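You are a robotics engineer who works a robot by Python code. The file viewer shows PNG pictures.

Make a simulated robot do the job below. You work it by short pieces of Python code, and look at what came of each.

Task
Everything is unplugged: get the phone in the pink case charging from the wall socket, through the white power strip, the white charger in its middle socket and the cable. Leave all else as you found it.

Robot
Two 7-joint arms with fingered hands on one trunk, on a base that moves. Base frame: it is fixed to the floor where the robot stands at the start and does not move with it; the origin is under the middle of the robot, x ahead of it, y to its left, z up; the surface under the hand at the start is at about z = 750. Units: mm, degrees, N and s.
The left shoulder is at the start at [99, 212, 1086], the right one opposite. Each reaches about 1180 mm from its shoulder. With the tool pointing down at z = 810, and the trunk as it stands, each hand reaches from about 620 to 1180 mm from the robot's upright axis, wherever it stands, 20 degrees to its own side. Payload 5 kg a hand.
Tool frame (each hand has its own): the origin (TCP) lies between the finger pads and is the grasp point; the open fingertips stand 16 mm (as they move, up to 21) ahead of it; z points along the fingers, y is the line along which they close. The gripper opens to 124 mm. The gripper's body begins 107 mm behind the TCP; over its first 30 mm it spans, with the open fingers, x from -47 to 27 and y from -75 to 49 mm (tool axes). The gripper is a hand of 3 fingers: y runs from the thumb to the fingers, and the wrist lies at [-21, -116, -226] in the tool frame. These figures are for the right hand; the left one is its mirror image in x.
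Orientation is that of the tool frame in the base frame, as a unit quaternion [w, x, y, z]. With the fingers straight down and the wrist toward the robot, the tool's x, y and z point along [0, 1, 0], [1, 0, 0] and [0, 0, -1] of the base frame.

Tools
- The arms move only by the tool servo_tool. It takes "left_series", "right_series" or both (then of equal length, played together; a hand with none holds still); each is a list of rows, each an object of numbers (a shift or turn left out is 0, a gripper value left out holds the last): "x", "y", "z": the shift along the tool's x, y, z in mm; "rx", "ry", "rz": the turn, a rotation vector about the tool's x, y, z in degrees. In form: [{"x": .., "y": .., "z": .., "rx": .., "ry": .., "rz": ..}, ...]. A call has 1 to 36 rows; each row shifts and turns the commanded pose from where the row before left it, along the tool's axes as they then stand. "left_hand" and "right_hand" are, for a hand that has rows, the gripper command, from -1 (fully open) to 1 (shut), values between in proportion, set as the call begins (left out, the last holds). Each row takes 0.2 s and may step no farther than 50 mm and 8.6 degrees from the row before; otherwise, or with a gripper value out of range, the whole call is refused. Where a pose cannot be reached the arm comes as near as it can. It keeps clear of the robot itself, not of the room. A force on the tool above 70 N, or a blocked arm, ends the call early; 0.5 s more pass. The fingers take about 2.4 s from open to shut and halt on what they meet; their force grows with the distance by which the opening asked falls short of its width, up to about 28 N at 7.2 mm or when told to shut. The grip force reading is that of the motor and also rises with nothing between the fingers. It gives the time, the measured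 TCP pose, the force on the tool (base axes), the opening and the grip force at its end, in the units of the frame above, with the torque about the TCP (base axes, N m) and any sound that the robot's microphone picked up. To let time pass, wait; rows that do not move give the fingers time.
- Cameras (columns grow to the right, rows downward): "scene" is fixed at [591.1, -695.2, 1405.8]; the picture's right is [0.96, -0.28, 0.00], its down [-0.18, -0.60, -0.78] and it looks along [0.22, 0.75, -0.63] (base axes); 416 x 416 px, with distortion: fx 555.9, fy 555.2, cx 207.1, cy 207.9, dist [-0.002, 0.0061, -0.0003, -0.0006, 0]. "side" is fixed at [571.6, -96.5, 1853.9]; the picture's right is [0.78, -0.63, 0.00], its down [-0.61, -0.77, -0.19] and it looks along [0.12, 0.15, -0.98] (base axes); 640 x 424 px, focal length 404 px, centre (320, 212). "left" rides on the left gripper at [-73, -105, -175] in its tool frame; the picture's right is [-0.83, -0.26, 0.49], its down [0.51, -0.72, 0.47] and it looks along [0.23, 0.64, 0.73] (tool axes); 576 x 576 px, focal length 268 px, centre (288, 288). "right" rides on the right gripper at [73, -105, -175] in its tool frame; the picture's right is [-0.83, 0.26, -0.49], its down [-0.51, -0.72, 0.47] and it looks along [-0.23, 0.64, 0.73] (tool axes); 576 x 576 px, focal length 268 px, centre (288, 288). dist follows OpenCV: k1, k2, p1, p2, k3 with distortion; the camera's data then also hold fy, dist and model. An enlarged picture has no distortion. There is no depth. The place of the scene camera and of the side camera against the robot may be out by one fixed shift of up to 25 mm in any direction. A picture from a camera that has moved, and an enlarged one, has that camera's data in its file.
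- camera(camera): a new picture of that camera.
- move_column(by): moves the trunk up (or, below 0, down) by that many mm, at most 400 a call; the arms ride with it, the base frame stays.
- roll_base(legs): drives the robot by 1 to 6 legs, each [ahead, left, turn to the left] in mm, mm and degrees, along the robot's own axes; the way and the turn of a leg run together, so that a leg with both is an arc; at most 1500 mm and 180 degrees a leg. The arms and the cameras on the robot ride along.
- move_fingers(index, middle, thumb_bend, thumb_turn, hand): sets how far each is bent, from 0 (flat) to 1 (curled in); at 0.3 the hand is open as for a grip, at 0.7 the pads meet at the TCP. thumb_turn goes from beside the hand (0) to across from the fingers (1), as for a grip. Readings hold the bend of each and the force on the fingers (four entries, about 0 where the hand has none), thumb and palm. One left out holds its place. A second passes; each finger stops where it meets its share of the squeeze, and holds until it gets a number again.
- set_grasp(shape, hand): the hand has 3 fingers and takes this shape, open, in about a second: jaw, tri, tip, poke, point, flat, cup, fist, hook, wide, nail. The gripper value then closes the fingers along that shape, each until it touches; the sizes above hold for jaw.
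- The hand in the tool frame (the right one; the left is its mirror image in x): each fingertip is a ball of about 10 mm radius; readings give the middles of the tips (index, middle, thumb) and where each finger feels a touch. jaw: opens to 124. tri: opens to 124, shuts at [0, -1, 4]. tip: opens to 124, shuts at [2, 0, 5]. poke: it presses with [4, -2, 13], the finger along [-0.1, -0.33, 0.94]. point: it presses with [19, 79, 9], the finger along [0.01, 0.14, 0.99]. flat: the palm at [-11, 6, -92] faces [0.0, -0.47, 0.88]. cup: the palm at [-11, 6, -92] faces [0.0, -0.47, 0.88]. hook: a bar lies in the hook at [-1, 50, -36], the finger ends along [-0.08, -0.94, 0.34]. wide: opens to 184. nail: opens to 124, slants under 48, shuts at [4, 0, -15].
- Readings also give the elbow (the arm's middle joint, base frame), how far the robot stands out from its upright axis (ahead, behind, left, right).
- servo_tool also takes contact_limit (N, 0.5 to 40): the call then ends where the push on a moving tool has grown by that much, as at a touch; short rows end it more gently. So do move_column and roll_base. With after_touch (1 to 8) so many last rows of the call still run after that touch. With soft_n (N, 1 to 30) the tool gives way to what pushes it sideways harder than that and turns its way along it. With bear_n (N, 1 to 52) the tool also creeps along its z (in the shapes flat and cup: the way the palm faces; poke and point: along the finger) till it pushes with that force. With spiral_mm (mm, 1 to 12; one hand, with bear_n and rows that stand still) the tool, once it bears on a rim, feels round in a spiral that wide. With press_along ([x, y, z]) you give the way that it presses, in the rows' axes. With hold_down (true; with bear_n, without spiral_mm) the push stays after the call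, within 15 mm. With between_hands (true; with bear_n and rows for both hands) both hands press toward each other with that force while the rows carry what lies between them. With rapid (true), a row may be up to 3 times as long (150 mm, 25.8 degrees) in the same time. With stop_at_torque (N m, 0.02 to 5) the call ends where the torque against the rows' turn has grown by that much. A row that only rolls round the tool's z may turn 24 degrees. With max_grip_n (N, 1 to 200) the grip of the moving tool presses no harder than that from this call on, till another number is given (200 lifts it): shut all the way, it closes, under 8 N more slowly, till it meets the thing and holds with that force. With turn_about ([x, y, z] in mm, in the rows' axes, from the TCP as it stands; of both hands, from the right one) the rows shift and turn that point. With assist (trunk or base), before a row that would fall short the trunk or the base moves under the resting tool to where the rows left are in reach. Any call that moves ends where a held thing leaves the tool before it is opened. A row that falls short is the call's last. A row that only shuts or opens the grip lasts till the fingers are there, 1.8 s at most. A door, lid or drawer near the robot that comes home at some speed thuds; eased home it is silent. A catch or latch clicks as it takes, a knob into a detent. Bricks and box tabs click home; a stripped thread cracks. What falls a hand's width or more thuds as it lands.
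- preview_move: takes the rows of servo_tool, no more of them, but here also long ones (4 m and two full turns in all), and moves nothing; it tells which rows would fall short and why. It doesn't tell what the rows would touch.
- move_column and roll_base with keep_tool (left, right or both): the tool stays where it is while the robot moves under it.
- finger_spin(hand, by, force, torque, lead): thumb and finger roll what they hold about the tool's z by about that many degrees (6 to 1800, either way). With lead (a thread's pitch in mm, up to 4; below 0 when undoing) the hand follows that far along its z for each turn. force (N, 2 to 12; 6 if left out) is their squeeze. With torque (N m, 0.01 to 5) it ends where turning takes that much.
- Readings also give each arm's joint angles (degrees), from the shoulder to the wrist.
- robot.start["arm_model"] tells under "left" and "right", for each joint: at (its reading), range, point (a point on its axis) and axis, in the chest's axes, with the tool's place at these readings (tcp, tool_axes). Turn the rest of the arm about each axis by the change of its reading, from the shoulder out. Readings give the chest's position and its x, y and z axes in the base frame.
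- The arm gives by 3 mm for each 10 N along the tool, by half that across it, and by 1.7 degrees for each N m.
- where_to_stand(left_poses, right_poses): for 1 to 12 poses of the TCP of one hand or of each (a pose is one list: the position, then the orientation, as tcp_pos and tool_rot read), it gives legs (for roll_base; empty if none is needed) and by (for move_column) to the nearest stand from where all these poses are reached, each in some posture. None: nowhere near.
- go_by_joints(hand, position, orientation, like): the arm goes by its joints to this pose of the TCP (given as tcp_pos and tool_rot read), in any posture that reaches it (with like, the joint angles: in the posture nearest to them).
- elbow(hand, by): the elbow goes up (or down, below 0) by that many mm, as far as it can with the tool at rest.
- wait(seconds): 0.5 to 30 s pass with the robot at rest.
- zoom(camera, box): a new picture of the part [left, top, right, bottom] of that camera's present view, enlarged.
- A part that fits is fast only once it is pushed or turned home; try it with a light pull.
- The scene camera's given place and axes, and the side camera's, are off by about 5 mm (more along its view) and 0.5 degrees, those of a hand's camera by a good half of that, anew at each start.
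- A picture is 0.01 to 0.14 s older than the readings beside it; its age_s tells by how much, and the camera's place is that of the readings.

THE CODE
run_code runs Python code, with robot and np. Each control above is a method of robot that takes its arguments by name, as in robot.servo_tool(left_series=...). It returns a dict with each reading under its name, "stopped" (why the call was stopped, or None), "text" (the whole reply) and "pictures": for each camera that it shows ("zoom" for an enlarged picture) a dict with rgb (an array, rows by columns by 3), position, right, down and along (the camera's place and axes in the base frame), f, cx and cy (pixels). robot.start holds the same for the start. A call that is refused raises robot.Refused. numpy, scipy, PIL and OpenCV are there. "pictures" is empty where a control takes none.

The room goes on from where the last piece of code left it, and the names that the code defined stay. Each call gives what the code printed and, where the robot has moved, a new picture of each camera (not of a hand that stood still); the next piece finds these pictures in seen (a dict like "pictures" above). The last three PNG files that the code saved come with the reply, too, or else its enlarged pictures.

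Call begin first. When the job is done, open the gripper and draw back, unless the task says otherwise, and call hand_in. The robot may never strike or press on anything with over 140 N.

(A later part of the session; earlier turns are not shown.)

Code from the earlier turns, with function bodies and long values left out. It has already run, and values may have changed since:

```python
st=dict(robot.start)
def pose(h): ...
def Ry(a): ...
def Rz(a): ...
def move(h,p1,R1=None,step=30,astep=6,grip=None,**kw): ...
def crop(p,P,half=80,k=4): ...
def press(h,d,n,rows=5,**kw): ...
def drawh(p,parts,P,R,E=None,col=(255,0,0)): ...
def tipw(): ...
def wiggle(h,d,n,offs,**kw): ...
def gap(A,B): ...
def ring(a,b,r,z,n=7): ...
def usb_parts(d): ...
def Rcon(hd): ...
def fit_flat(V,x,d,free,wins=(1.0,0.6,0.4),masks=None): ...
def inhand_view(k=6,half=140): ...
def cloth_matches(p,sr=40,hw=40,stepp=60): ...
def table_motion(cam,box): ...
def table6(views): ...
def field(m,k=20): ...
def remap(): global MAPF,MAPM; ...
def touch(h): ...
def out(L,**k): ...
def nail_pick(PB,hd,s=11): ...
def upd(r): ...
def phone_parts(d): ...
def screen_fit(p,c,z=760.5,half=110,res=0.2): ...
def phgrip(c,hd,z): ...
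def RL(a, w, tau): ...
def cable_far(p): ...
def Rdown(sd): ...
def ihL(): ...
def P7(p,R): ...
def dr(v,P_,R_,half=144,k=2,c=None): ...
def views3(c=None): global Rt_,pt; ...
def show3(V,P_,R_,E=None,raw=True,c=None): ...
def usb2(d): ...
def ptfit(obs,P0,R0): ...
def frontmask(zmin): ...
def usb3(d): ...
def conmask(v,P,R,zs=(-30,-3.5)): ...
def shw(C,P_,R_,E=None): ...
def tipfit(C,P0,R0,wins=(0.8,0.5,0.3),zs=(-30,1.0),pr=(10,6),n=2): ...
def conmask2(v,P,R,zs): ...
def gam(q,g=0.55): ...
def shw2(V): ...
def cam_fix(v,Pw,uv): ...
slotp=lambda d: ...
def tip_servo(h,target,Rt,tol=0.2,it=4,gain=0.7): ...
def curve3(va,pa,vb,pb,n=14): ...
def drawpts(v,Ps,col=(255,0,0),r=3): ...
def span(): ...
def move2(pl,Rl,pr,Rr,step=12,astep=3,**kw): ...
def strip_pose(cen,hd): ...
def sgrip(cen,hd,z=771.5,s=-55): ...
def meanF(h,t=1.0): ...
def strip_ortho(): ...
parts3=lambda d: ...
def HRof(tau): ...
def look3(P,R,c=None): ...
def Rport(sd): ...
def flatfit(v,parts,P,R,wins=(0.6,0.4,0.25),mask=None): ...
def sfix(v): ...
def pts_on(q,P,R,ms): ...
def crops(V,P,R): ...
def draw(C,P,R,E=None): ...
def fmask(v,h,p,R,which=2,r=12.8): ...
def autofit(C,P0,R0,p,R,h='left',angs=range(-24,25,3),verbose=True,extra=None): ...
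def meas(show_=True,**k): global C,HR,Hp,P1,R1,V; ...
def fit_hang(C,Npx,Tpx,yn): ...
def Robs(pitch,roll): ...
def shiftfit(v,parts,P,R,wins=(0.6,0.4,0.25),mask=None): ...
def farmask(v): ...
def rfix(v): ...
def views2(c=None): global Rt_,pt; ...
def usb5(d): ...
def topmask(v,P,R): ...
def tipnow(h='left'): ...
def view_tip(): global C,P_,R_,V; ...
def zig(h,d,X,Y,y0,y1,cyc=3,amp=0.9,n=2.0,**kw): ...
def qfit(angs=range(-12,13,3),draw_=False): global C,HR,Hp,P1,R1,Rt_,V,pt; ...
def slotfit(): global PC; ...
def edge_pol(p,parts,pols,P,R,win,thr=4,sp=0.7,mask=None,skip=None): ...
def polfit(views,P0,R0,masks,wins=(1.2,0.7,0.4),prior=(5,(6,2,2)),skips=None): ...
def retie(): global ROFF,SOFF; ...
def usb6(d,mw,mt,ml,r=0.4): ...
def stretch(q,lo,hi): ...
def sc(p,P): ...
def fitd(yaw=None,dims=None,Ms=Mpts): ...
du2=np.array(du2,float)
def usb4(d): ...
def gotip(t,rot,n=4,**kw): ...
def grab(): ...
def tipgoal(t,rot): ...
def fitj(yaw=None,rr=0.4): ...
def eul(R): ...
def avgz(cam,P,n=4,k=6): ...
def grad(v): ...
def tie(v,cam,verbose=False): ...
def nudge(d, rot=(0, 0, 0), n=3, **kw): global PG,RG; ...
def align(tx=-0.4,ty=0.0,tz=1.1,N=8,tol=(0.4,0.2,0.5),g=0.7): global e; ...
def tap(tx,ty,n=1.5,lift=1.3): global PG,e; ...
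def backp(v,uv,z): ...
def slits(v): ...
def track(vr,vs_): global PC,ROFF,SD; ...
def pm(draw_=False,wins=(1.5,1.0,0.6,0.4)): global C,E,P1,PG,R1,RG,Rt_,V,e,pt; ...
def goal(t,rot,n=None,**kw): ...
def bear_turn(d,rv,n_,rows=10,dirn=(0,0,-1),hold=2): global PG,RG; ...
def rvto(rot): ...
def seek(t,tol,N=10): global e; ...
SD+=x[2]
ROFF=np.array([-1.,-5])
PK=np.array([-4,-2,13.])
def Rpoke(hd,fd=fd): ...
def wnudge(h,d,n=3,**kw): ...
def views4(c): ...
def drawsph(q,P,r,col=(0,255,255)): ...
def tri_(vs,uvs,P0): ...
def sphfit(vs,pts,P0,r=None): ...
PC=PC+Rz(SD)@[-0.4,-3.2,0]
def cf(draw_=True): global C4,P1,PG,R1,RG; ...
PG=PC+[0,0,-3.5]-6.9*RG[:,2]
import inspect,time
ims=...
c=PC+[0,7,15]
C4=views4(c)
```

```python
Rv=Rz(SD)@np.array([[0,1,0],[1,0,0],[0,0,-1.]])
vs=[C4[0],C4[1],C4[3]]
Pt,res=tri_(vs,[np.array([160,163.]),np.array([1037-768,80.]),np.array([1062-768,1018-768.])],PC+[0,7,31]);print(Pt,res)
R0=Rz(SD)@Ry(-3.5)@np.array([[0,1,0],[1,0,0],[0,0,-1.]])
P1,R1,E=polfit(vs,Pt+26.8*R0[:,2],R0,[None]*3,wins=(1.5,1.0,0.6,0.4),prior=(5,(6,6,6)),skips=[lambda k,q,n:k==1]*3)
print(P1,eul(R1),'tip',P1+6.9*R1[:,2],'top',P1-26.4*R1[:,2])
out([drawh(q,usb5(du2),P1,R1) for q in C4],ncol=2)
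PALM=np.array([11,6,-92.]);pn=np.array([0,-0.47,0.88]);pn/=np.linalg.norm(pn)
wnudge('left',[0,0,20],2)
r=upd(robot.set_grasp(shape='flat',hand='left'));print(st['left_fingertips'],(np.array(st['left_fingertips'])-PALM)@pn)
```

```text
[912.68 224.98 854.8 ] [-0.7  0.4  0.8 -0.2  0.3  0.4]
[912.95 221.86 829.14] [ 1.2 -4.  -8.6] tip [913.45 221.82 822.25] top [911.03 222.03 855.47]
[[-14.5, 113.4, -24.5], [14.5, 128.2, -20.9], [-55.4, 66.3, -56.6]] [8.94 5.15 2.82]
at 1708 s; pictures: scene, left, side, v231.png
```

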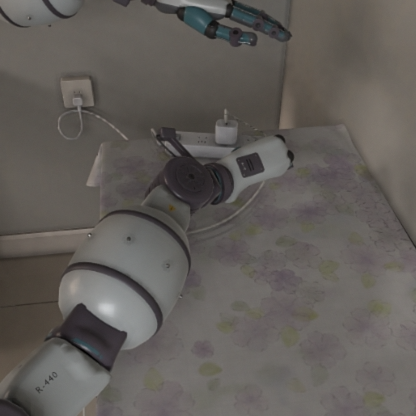

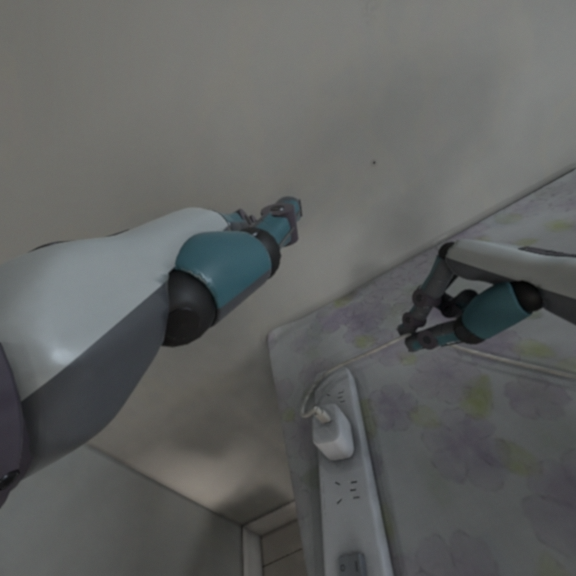

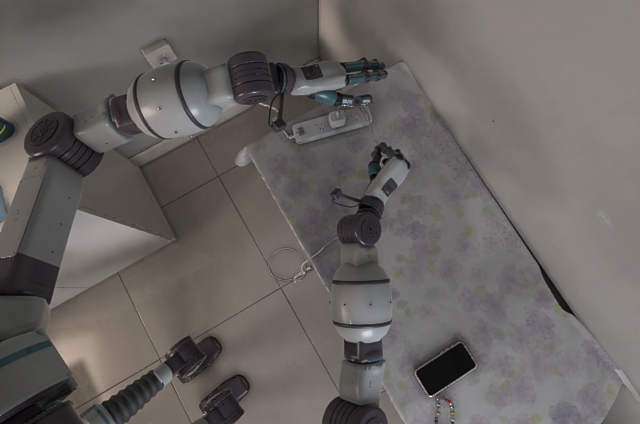

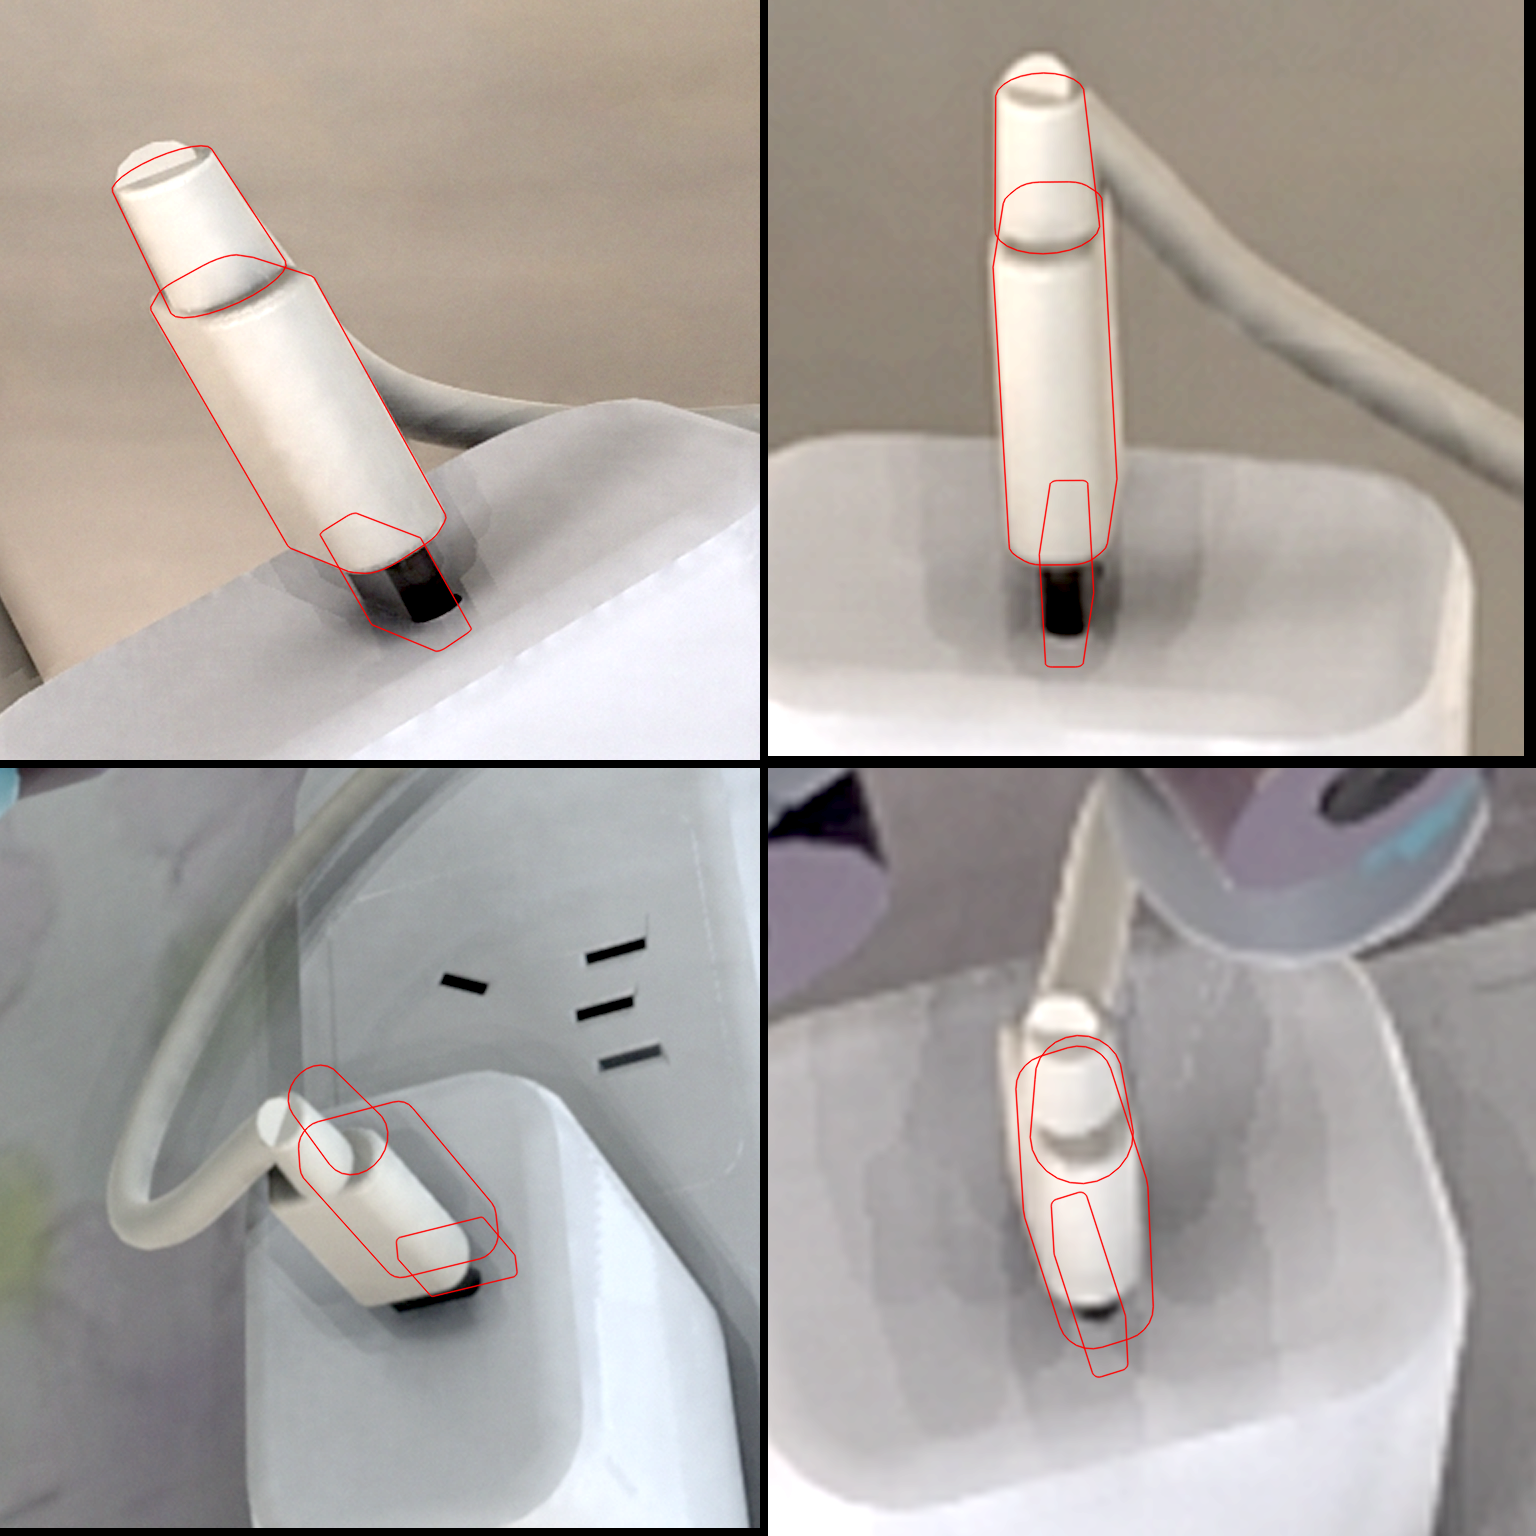

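```python
TOP=np.array([911.8,223.5,855.5])
Rpa=Rpoke(-14,pn)
tgt=TOP+[0,0,35]-Rpa@PALM
print(tgt,pose('left')[0])
move('left',tgt+[0,0,40],Rpa,step=20,astep=4)
move('left',tgt,Rpa,step=10,contact_limit=3)
p,R=pose('left');print(p+R@PALM,R@pn,st['left_joint angles'])
c=TOP+[0,0,10]
ims=[gam(drawpts(avgz('right',c,1,k=2.5),[p+R@PALM]),0.7),gam(drawpts(avgz('scene',c,2,k=4),[p+R@PALM]),0.7),gam(drawpts(avgz('left',c,1,k=2),[p+R@PALM]),0.7),gam(drawpts(avgz('side',c,1,k=5),[p+R@PALM]),0.7)]
out(ims,ncol=2)
```

```text
[946.06 203.62 806.52] [902.3 211.8 951.7]
[912.33 226.05 890.42] [ 0.   -0.01 -1.  ] [80.1, 47.7, -48.8, 86.2, 39.6, -31.6, 25.5]
at 1712 s; pictures: scene, left, side, v232.png
```

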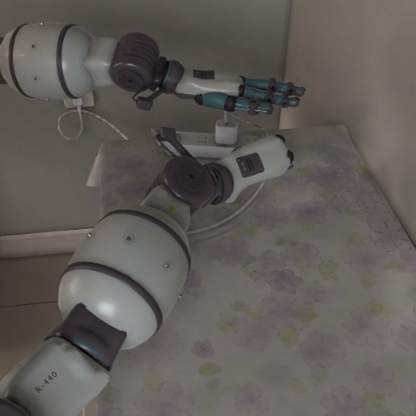

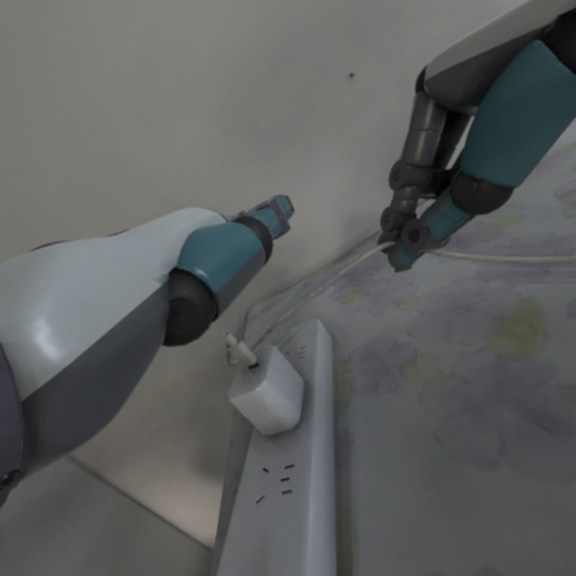

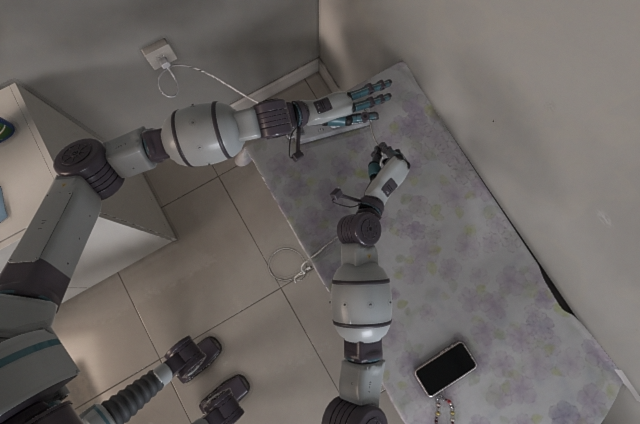

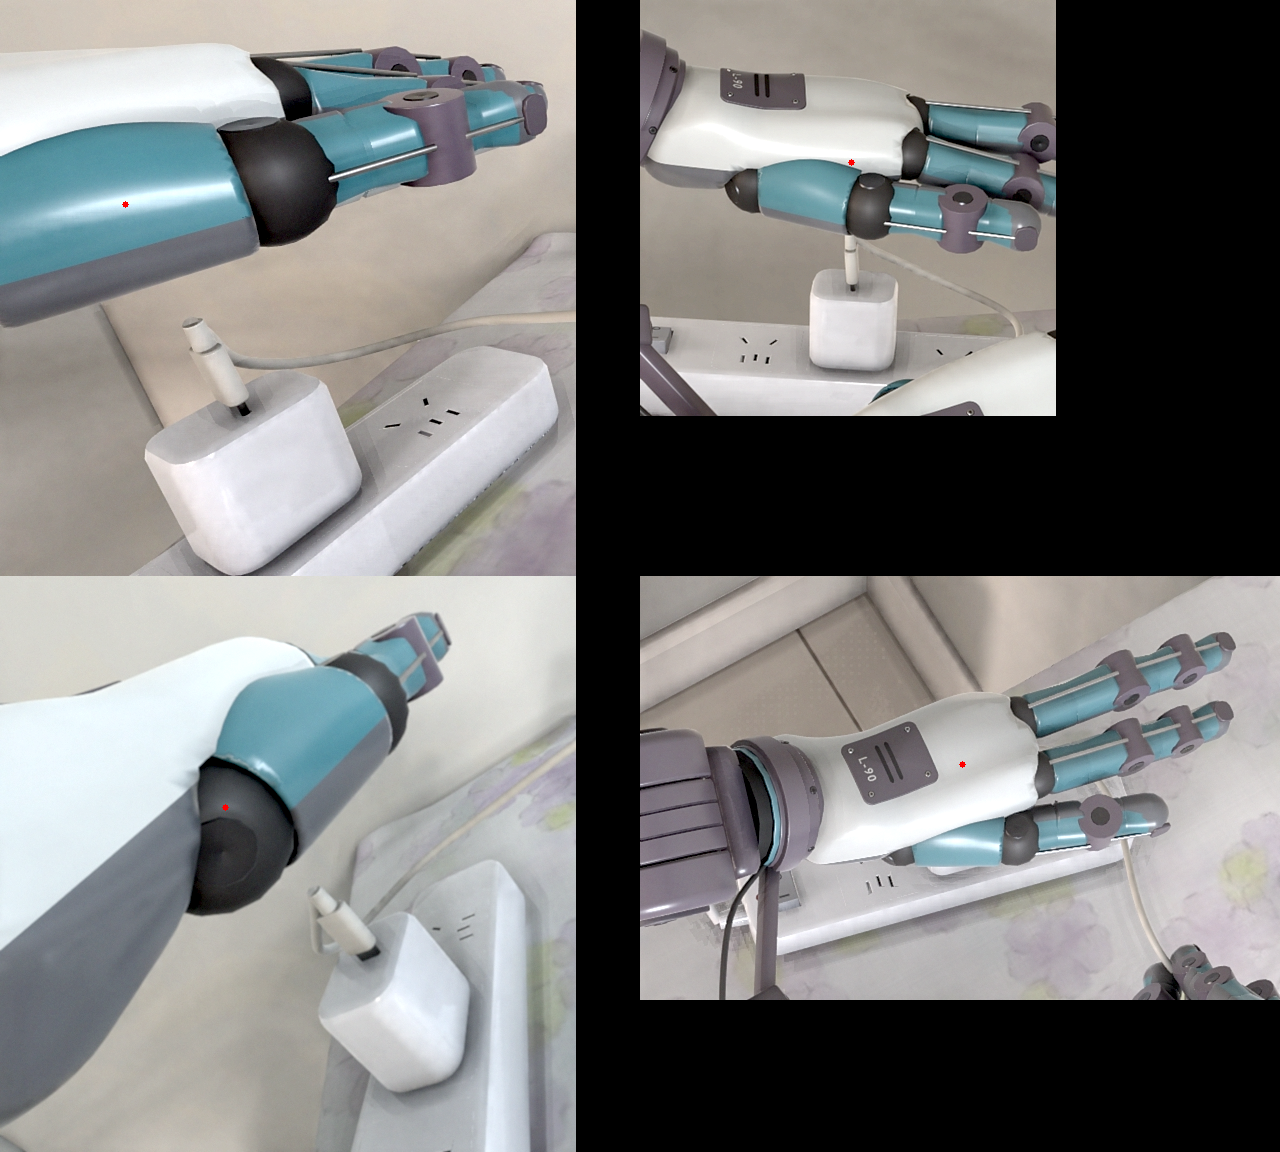

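```python
def palmp():
    p,R=pose('left');return p+R@PALM
F0=meanF('left',1.0);print(F0)
r=wnudge('left',[0,0,-26],8,contact_limit=1.5);print(palmp(),meanF('left',0.6)-F0)
r=press('left',(0,0,-1),2,rows=6);print(palmp(),np.array(st['left_mean force'])-F0,st['left_finger forces'],st['left_touch'],st['left_moment'])
c=PC+[-4,7,5]
ims=[gam(avgz('right',c,1,k=5),0.7),gam(avgz('left',c,1,k=4),0.7)]
out(ims,ncol=2)
```

```text
[ 0.01  0.   -0.08]
[912.66 224.47 864.54] [-0.02  0.09 -0.1 ]
[912.46 223.97 858.24] [-0.06  0.15 -0.13] [0.0, 0.0, 0.1, 0.0, 0.1, 0.0] [[0.2, -1.9, 10.4], None, None] [0.0, 0.01, -0.02]
at 1721 s; pictures: scene, left, side, v233.png
```

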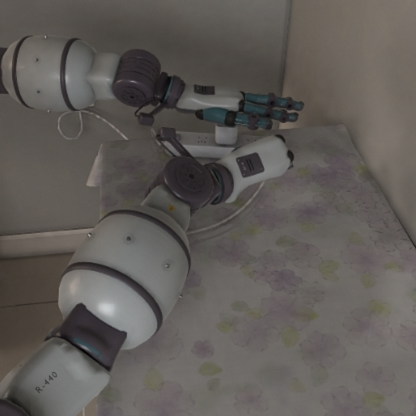

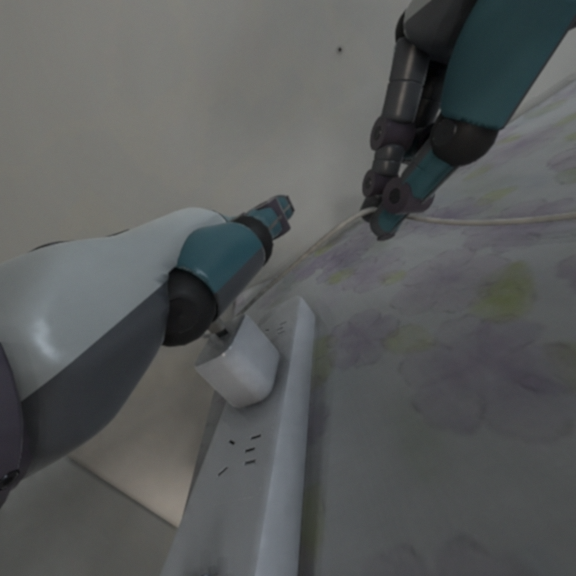

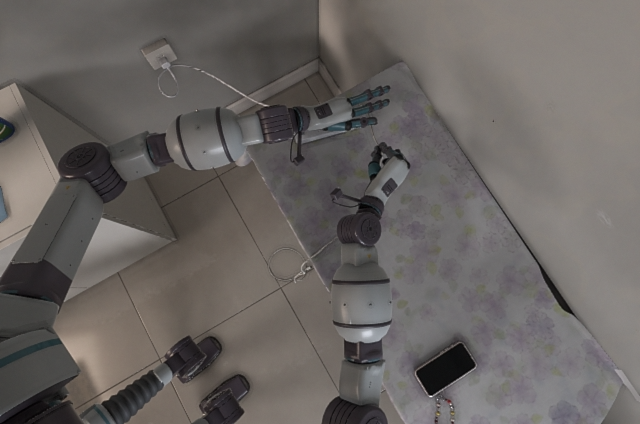

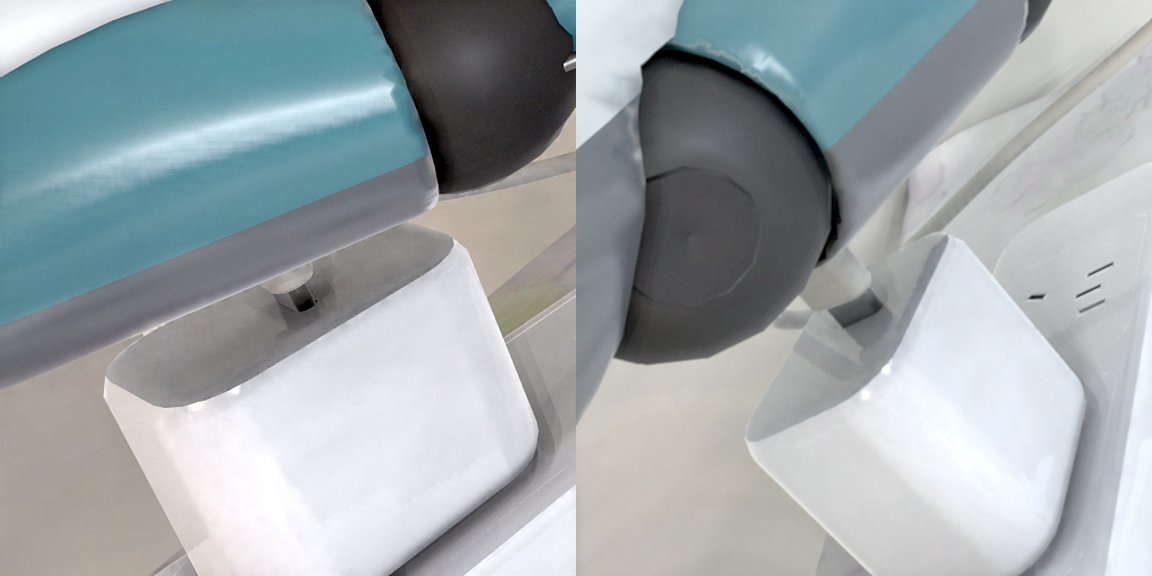

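```python
def rep(tag=''):
    print(tag,st['clock'],palmp().round(1),(Rz(-SD)@(np.array(st['left_mean force'])-F0)).round(1),st['left_finger forces'],st['left_moment'],[l for l in st['text'].split('\n') if 'sound' in l or 'heard' in l] if 'text' in st else '')
def foot():
    c=PC+[-4,7,3]
    return [gam(crop(avgz('right',c,1),c,140,2),0.7),gam(crop(avgz('left',c,2),c,140,2),0.6)]
FT=foot()
r=press('left',(0,0,-1),2,rows=7);rep()
FT+=foot();out(FT,ncol=2)
```

```text
1726.3 [912.  224.1 853. ] [0.2 0.1 0.2] [0.0, 0.0, 0.0, 0.1, 0.0, 0.0] [-0.01, 0.02, 0.02] []
at 1727 s; pictures: scene, left, side, v234.png
```

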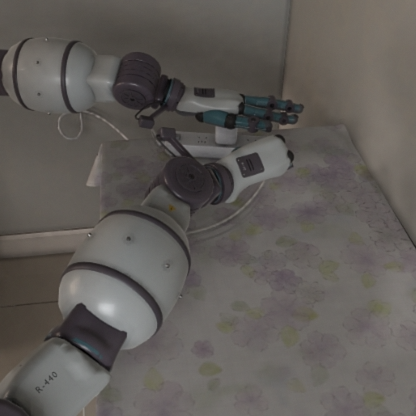

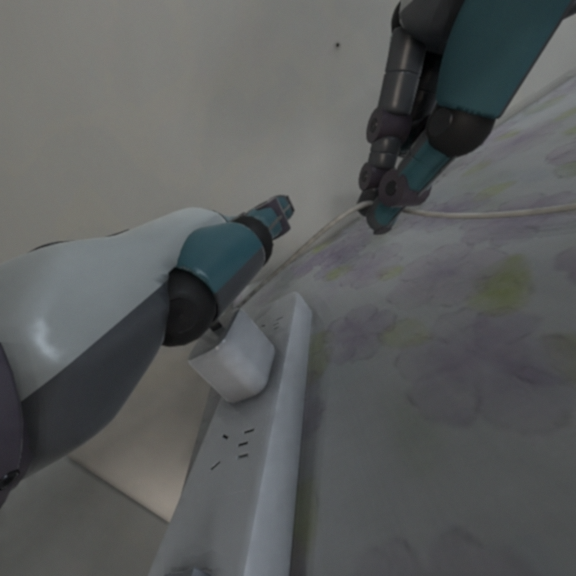

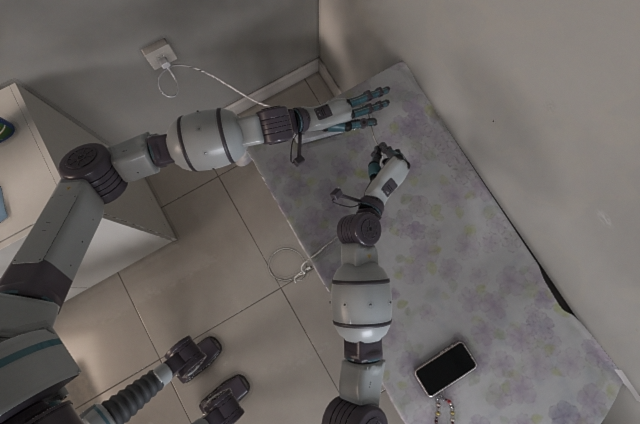

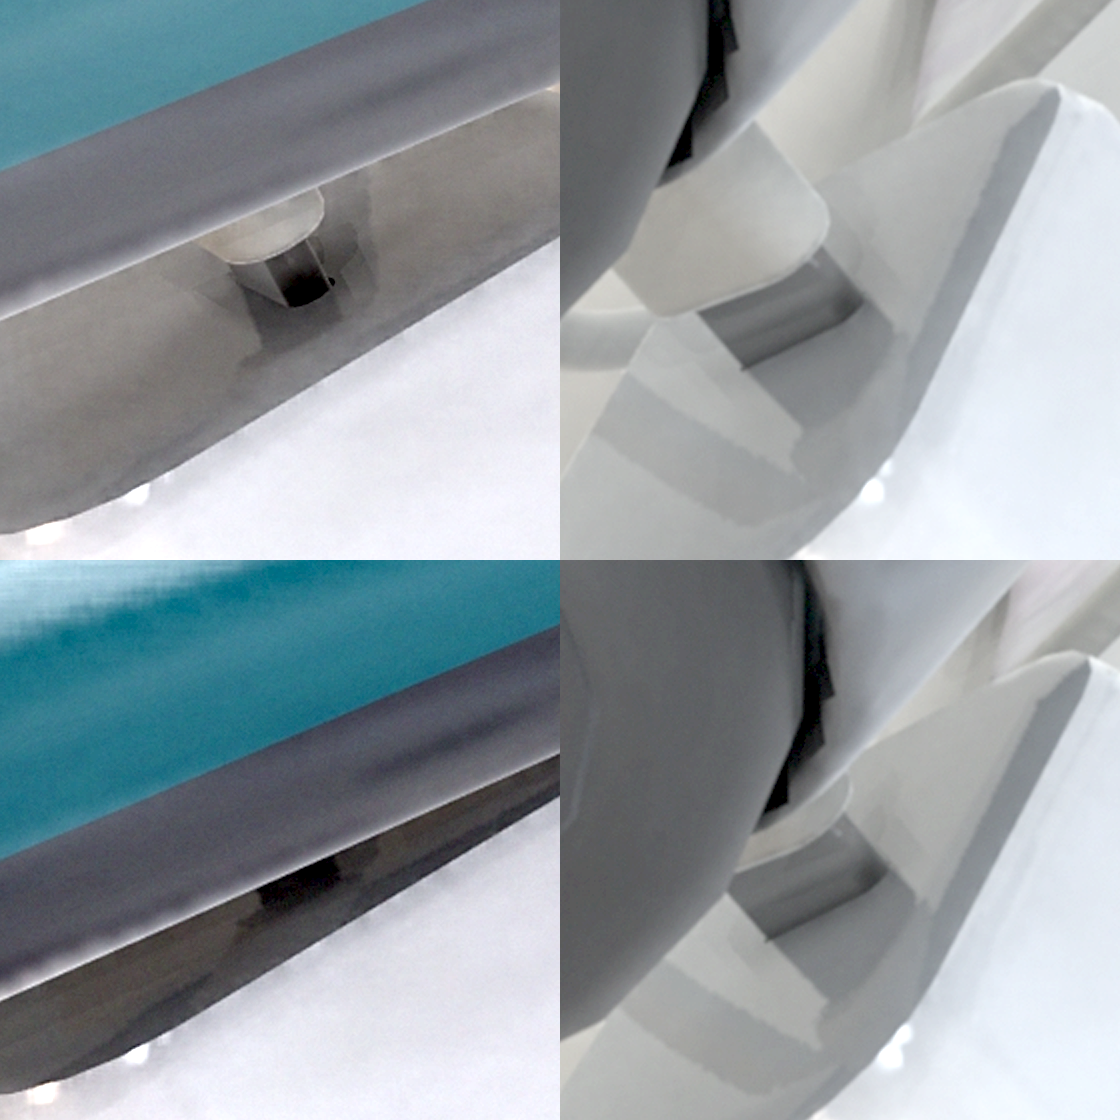

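```python
r=press('left',(0,0,-1),3,rows=6);rep()
out(foot(),ncol=2)
```

```text
1731.7 [912.7 224.  846.7] [ 0.1 -0.1  0.4] [0.0, 0.1, 0.0, 0.1, 0.0, 0.2] [0.03, 0.06, -0.01] []
at 1732 s; pictures: scene, left, side, v235.png
```

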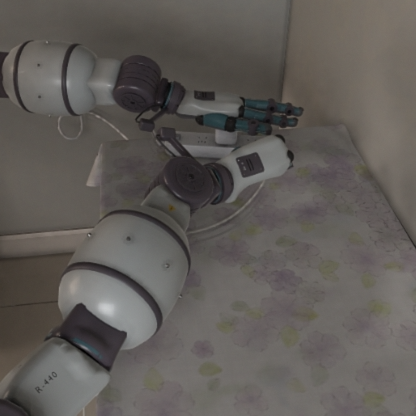

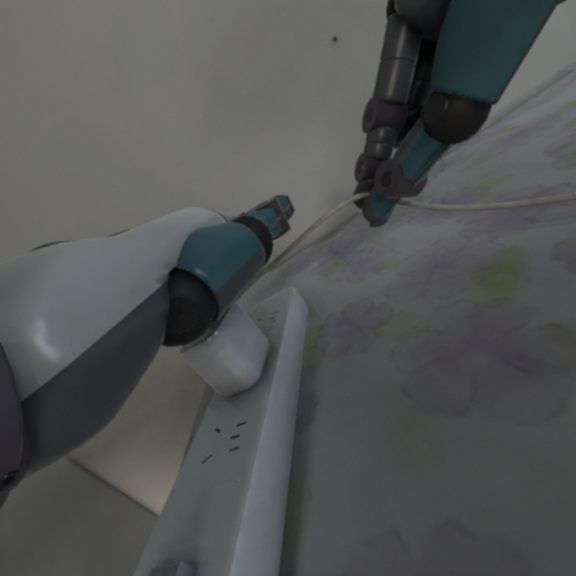

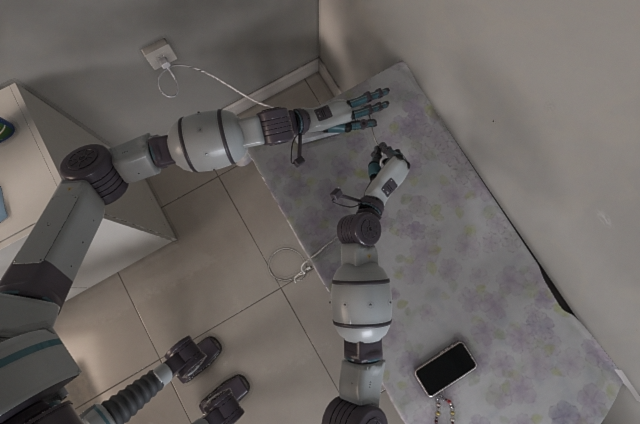

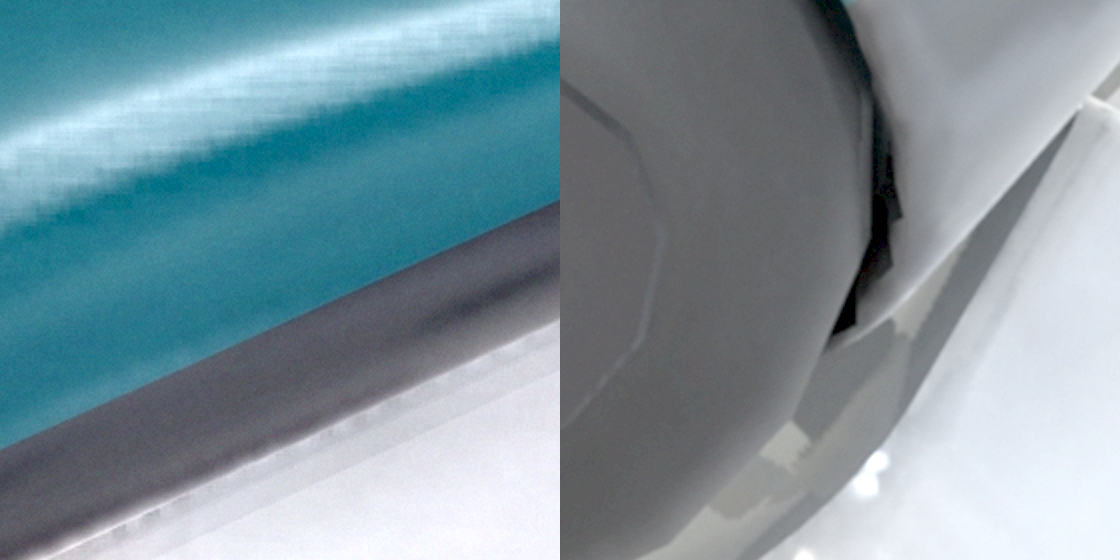

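```python
r=press('left',(0,0,-1),4,rows=6);rep();print(r['text'][:700])
Fm=meanF('left',1.5);rep()
p,R=pose('left');print('moment expected',np.cross(np.array([912,224,848.])-p,Fm-F0)/1000)
```

```text
1733.2 [912.5 225.1 845.9] [ 0.2 -0.   3.2] [0.1, 0.1, 0.1, 0.0, 0.0, 1.3] [0.11, 0.14, 0.06] []
clock: 1733.2
left_tcp_pos: [946.4, 205.0, 761.8]
left_tool_rot: [0.191, 0.764, 0.599, 0.147]
left_ft_force: [-0.4, -0.2, 3.4]
left_mean force: [0.18, -0.08, 3.07]
left_moment: [0.11, 0.14, 0.06]
left_width: 0.0
left_gripper_force: 0.0
left_shape: flat
left_bend: [0.01, 0.0, 0.7, 0.0]
left_finger forces: [0.1, 0.1, 0.1, 0.0, 0.0, 1.3]
left_fingertips: [[-15.2, 115.2, -24.7], [14.7, 131.1, -23.7], [-51.1, 69.6, -58.7]]
left_joint angles: [78.2, 46.3, -49.9, 83.3, 37.5, -28.1, 25.9]
left_elbow: [340.3, 441.1, 918.2]
right_tcp_pos: [951.8, 82.2, 815.5]
right_tool_rot: [-0.081, 0.652, 0.615, 0.435]
right_ft_force: [-0.8, 0.9, -0.4]
right_mean force: [0.09, -0.11, -0.04]
right_moment: [-0.01, -0.
 1734.7 [912.4 225.1 845.8] [ 0.1 -0.2  3.8] [0.0, 0.0, 0.0, 0.0, 0.1, 1.2] [0.09, 0.11, 0.04] []
moment expected [0.09 0.13 0.01]
at 1735 s; pictures: scene, side
```

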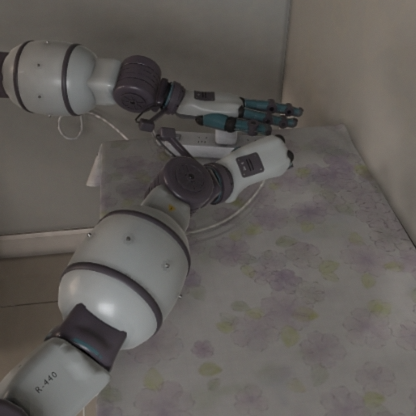

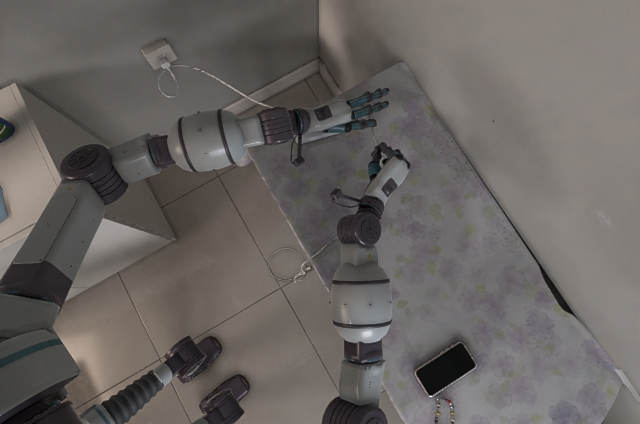

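```python
ex=Rz(SD)@np.array([1,0,0.]);ey=Rz(SD)@np.array([0,1,0.])
r=press('left',(0,0,-1),8,rows=6);rep('8N')
for i in range(3):
    r=wiggle('left',(0,0,-1),8,[ex*0.5,ex*1.0]+[ex*1.0]*4);rep('x+1')
print(r['text'][-600:])
```

```text
8N 1736.1 [912.7 224.1 844.4] [-0.2  0.1  6.6] [0.0, 0.0, 0.1, 0.0, 0.0, 4.2] [0.2, 0.31, 0.05] []
x+1 1737.5 [911.8 223.1 843.4] [-0.4 -0.3  8. ] [0.0, 0.0, 0.0, 0.1, 0.0, 4.0] [0.16, 0.28, -0.02] []
x+1 1739.0 [914.3 223.5 844.2] [-0.2 -0.5  7.7] [0.1, 0.0, 0.0, 0.0, 0.0, 3.7] [0.16, 0.21, 0.03] []
x+1 1740.3 [914.7 222.7 844.9] [-0.6 -0.1  8.1] [0.0, 0.1, 0.0, 0.0, 0.0, 4.1] [0.15, 0.24, -0.02] []
ight_shape: tip
right_bend: [0.7, 1.0, 0.7, 1.0]
right_finger forces: [0.0, 0.0, 0.0, 0.1, 0.0, 0.0]
right_fingertips: [[4.9, 3.2, 4.0], [-13.3, -1.6, -71.4], [2.2, -13.0, 5.5]]
right_joint angles: [84.7, 13.1, -62.4, 77.0, -8.0, -35.4, 103.3]
right_elbow: [459.3, -386.6, 867.6]
left joints allow a turn about the tool's z of: [10.0, -120.0]
trunk travel left (down, up): [-342.0, 222.0]
robot x, y, heading: [-14.3, -102.0, 0.3]
stands out: [1080.0, 287.0, 630.0, 383.0]
chest position: [58.9, -100.8, 1160.6]
chest axes: [[0.8393, 0.005, -0.5437], [-0.0057, 1.0, 0.0003], [0.5437, 0.0029, 0.8393]]
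at 1740 s; pictures: scene, side
```

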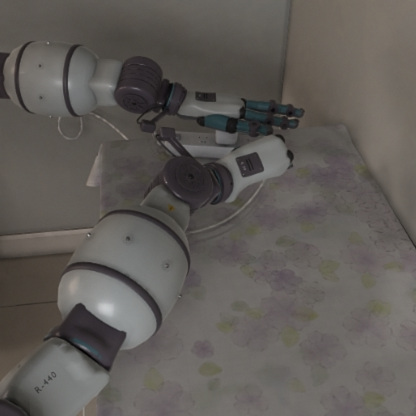

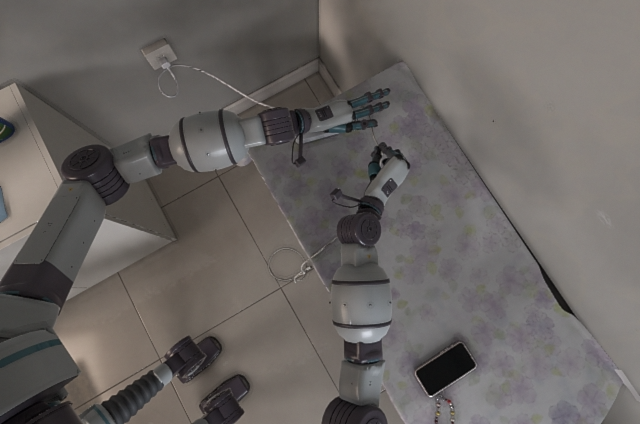

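```python
def snd(r):
    return [l for l in r['text'].split('\n') if any(w in l.lower() for w in ['sound','heard','click','thud'])]
for n in [12,16,20]:
    r=press('left',(0,0,-1),n,rows=7);rep('%dN'%n);print(snd(r))
    if palmp()[2]<840: break
```

```text
12N 1742.0 [915.  222.4 842.9] [-0.2 -0.4 10.8] [0.1, 0.0, 0.0, 0.0, 0.1, 7.0] [0.25, 0.38, -0.02] []
[]
16N 1743.5 [914.7 224.1 843.2] [-0.3 -0.1 14.9] [0.1, 0.0, 0.1, 0.1, 0.0, 10.1] [0.24, 0.54, -0.04] []
[]
20N 1745.1 [914.6 223.5 841.8] [ 0.1  0.6 18.6] [0.0, 0.1, 0.1, 0.1, 0.0, 12.7] [0.31, 0.68, -0.02] []
[]
at 1745 s; pictures: scene, side
```

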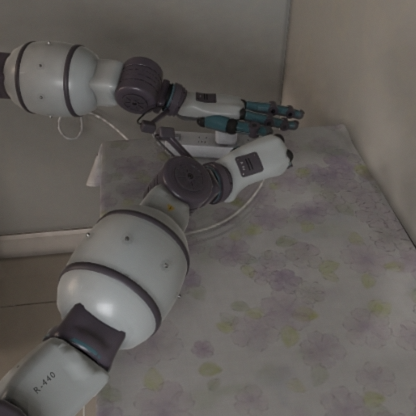

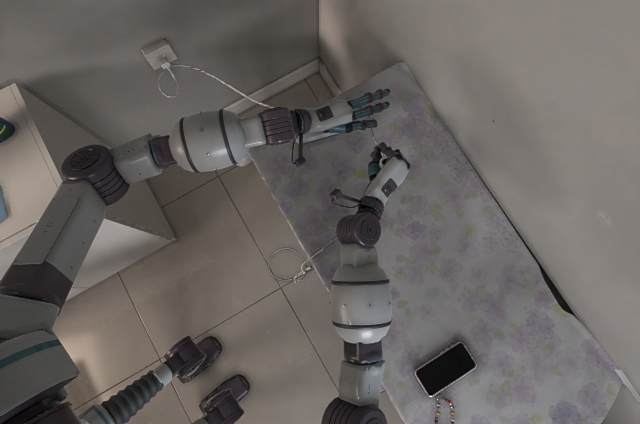

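```python
r=press('left',(0,0,-1),3,rows=7);rep('3N')
wnudge('left',[0,0,12],4);wnudge('left',[0,0,22],3);print(palmp())
C4=views4(PC+[-4,7,12])
out(C4,ncol=2)
```

```text
3N 1746.8 [914.3 221.8 844.9] [-0.   0.1  8.2] [0.0, 0.1, 0.0, 0.0, 0.0, 1.7] [0.09, 0.14, 0.05] []
[915.61 224.47 875.23]
at 1749 s; pictures: scene, left, side, v236.png
```

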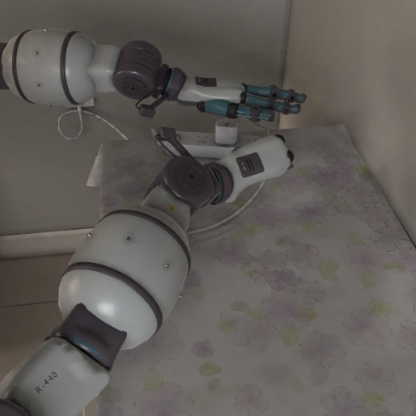

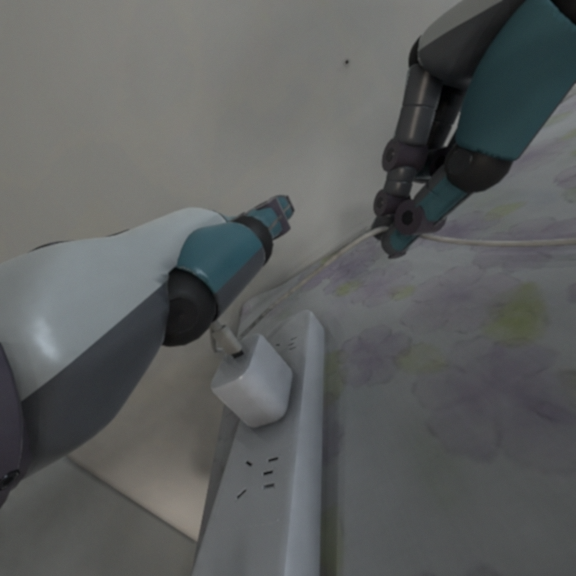

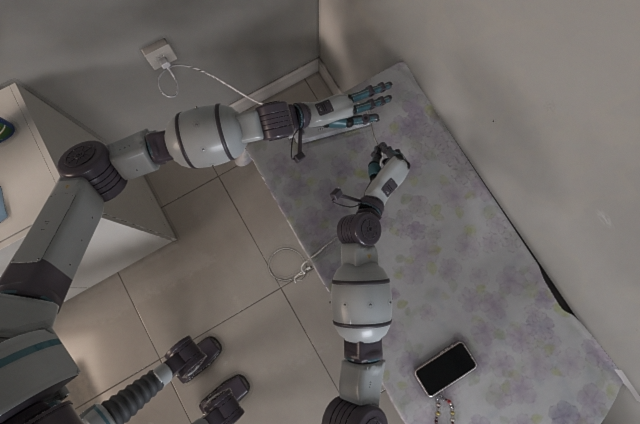

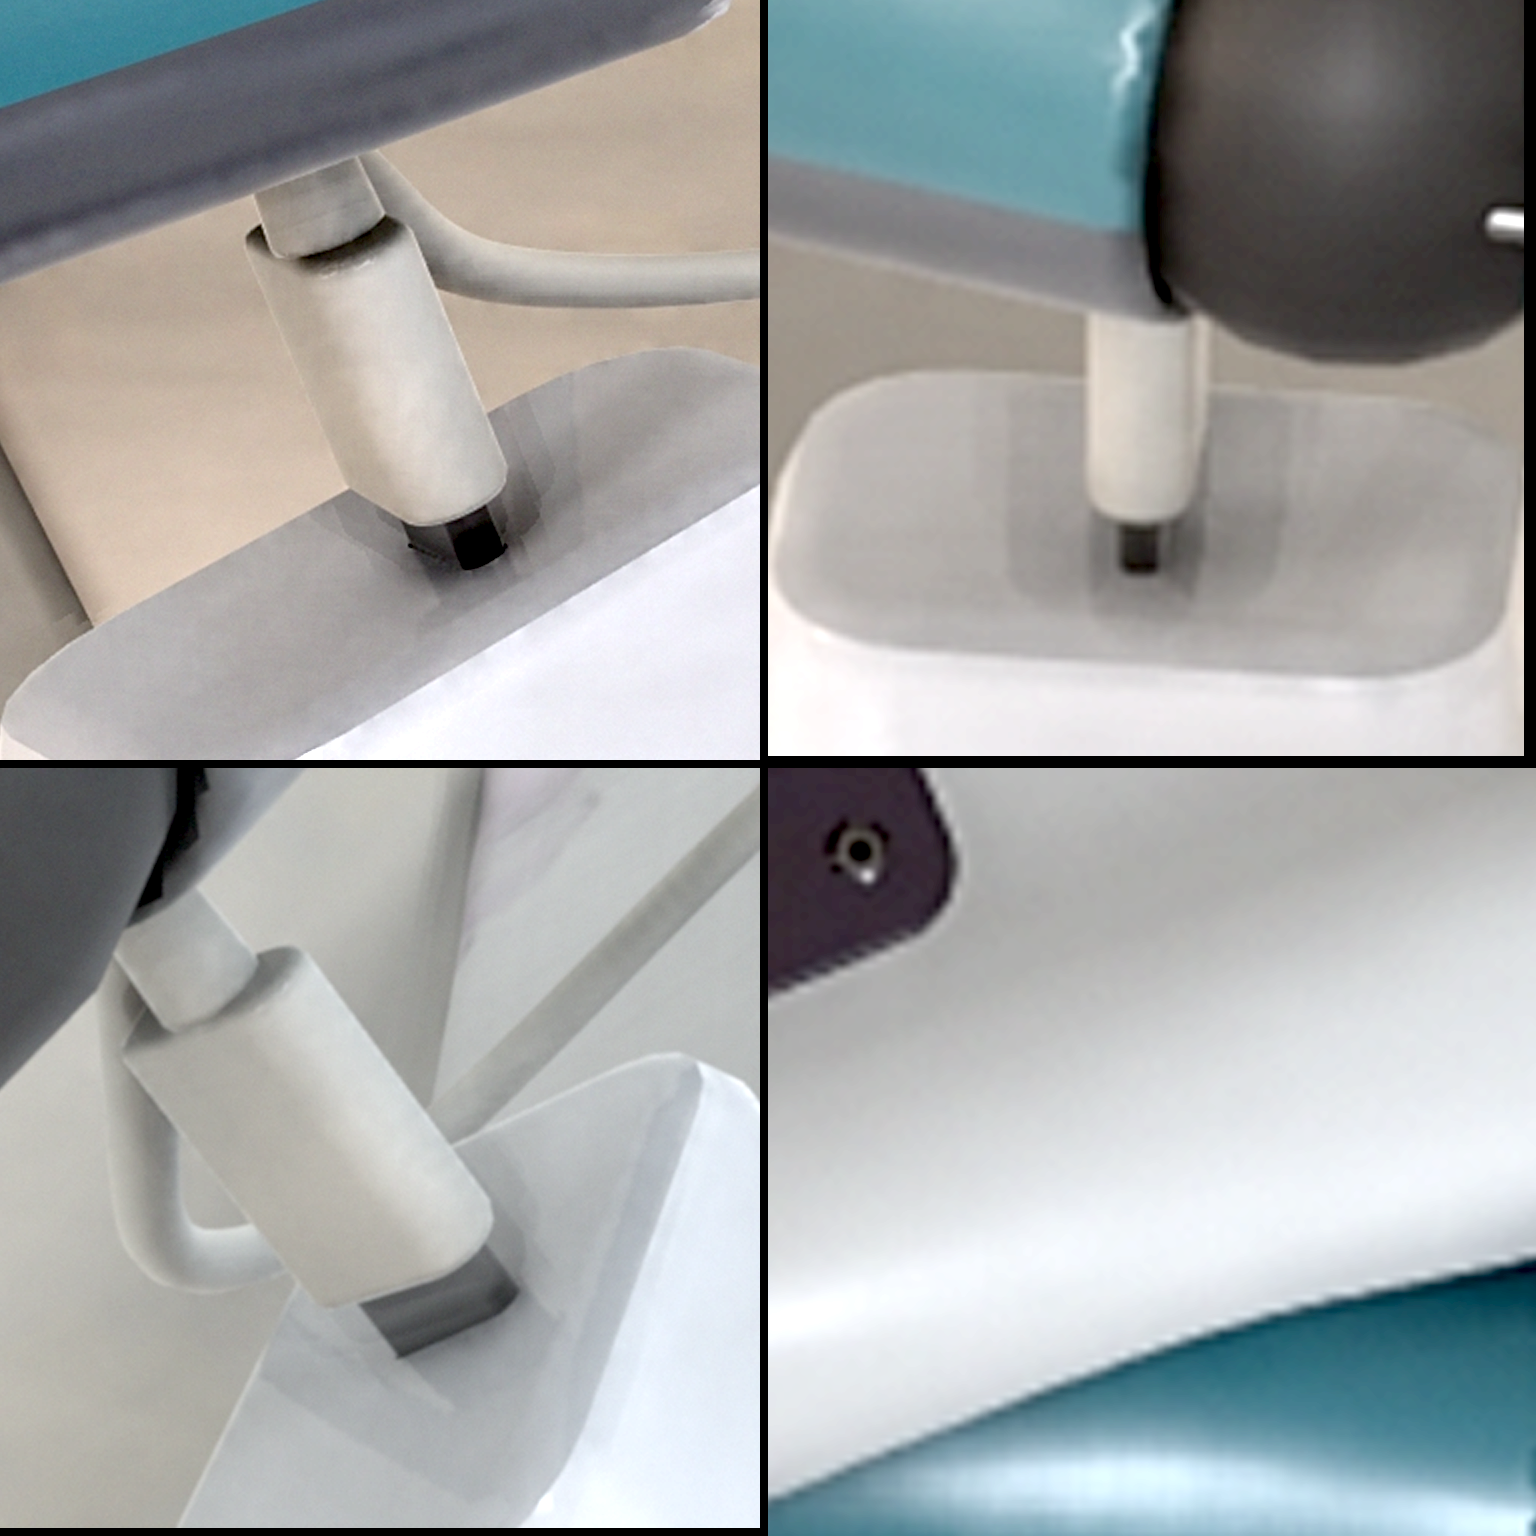

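```python
def palm_on():
    z=palmp()[2]
    wnudge('left',[0,0,850-z],5,contact_limit=2)
    press('left',(0,0,-1),4,rows=8);rep('4N')
def palm_off(h=26):
    press('left',(0,0,-1),3,rows=7)
    wnudge('left',[0,0,10],4);wnudge('left',[0,0,870-palmp()[2]],3)
def foot2():
    c=PC+[-4,7,8]
    return [gam(crop(rfix(avgz('right',c,1)),c,140,2),0.7),gam(crop(avgz('scene',c,4),c,47,6),0.7),gam(crop(avgz('left',c,1),c,140,2),0.7)]
FT=foot2()
palm_on()
r=press('left',(0,0,-1),20,rows=8);rep('20N')
a=0.9
offs=[ex*a*s for s in [0.5,1,1,0.5,0,-0.5,-1,-1,-0.5,0]]+[ey*a*s for s in [0.5,1,1,0.5,0,-0.5,-1,-1,-0.5,0]]+[ex*0]*3
for i in range(2):
    r=wiggle('left',(0,0,-1),20,offs);rep('wig');print(snd(r))
palm_off()
FT+=foot2();out(FT,ncol=3)
```

```text
4N 1752.3 [913.4 222.5 844.6] [0.4 0.1 1.8] [0.0, 0.1, 0.0, 0.1, 0.0, 1.4] [0.07, 0.19, 0.0] []
20N 1754.1 [915.2 221.8 842.1] [ 0.1  0.9 15.7] [0.2, 0.0, 0.1, 0.0, 0.1, 14.4] [0.28, 0.76, -0.02] []
wig 1758.9 [914.5 223.2 842.7] [ 0.2  2.  20. ] [0.0, 0.1, 0.0, 0.1, 0.0, 14.7] [0.26, 0.8, -0.07] []
[]
wig 1763.7 [915.3 223.4 841.5] [ 0.5  1.7 20.1] [0.0, 0.0, 0.1, 0.0, 0.0, 14.5] [0.24, 0.8, -0.06] []
[]
at 1767 s; pictures: scene, left, side, v237.png
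```

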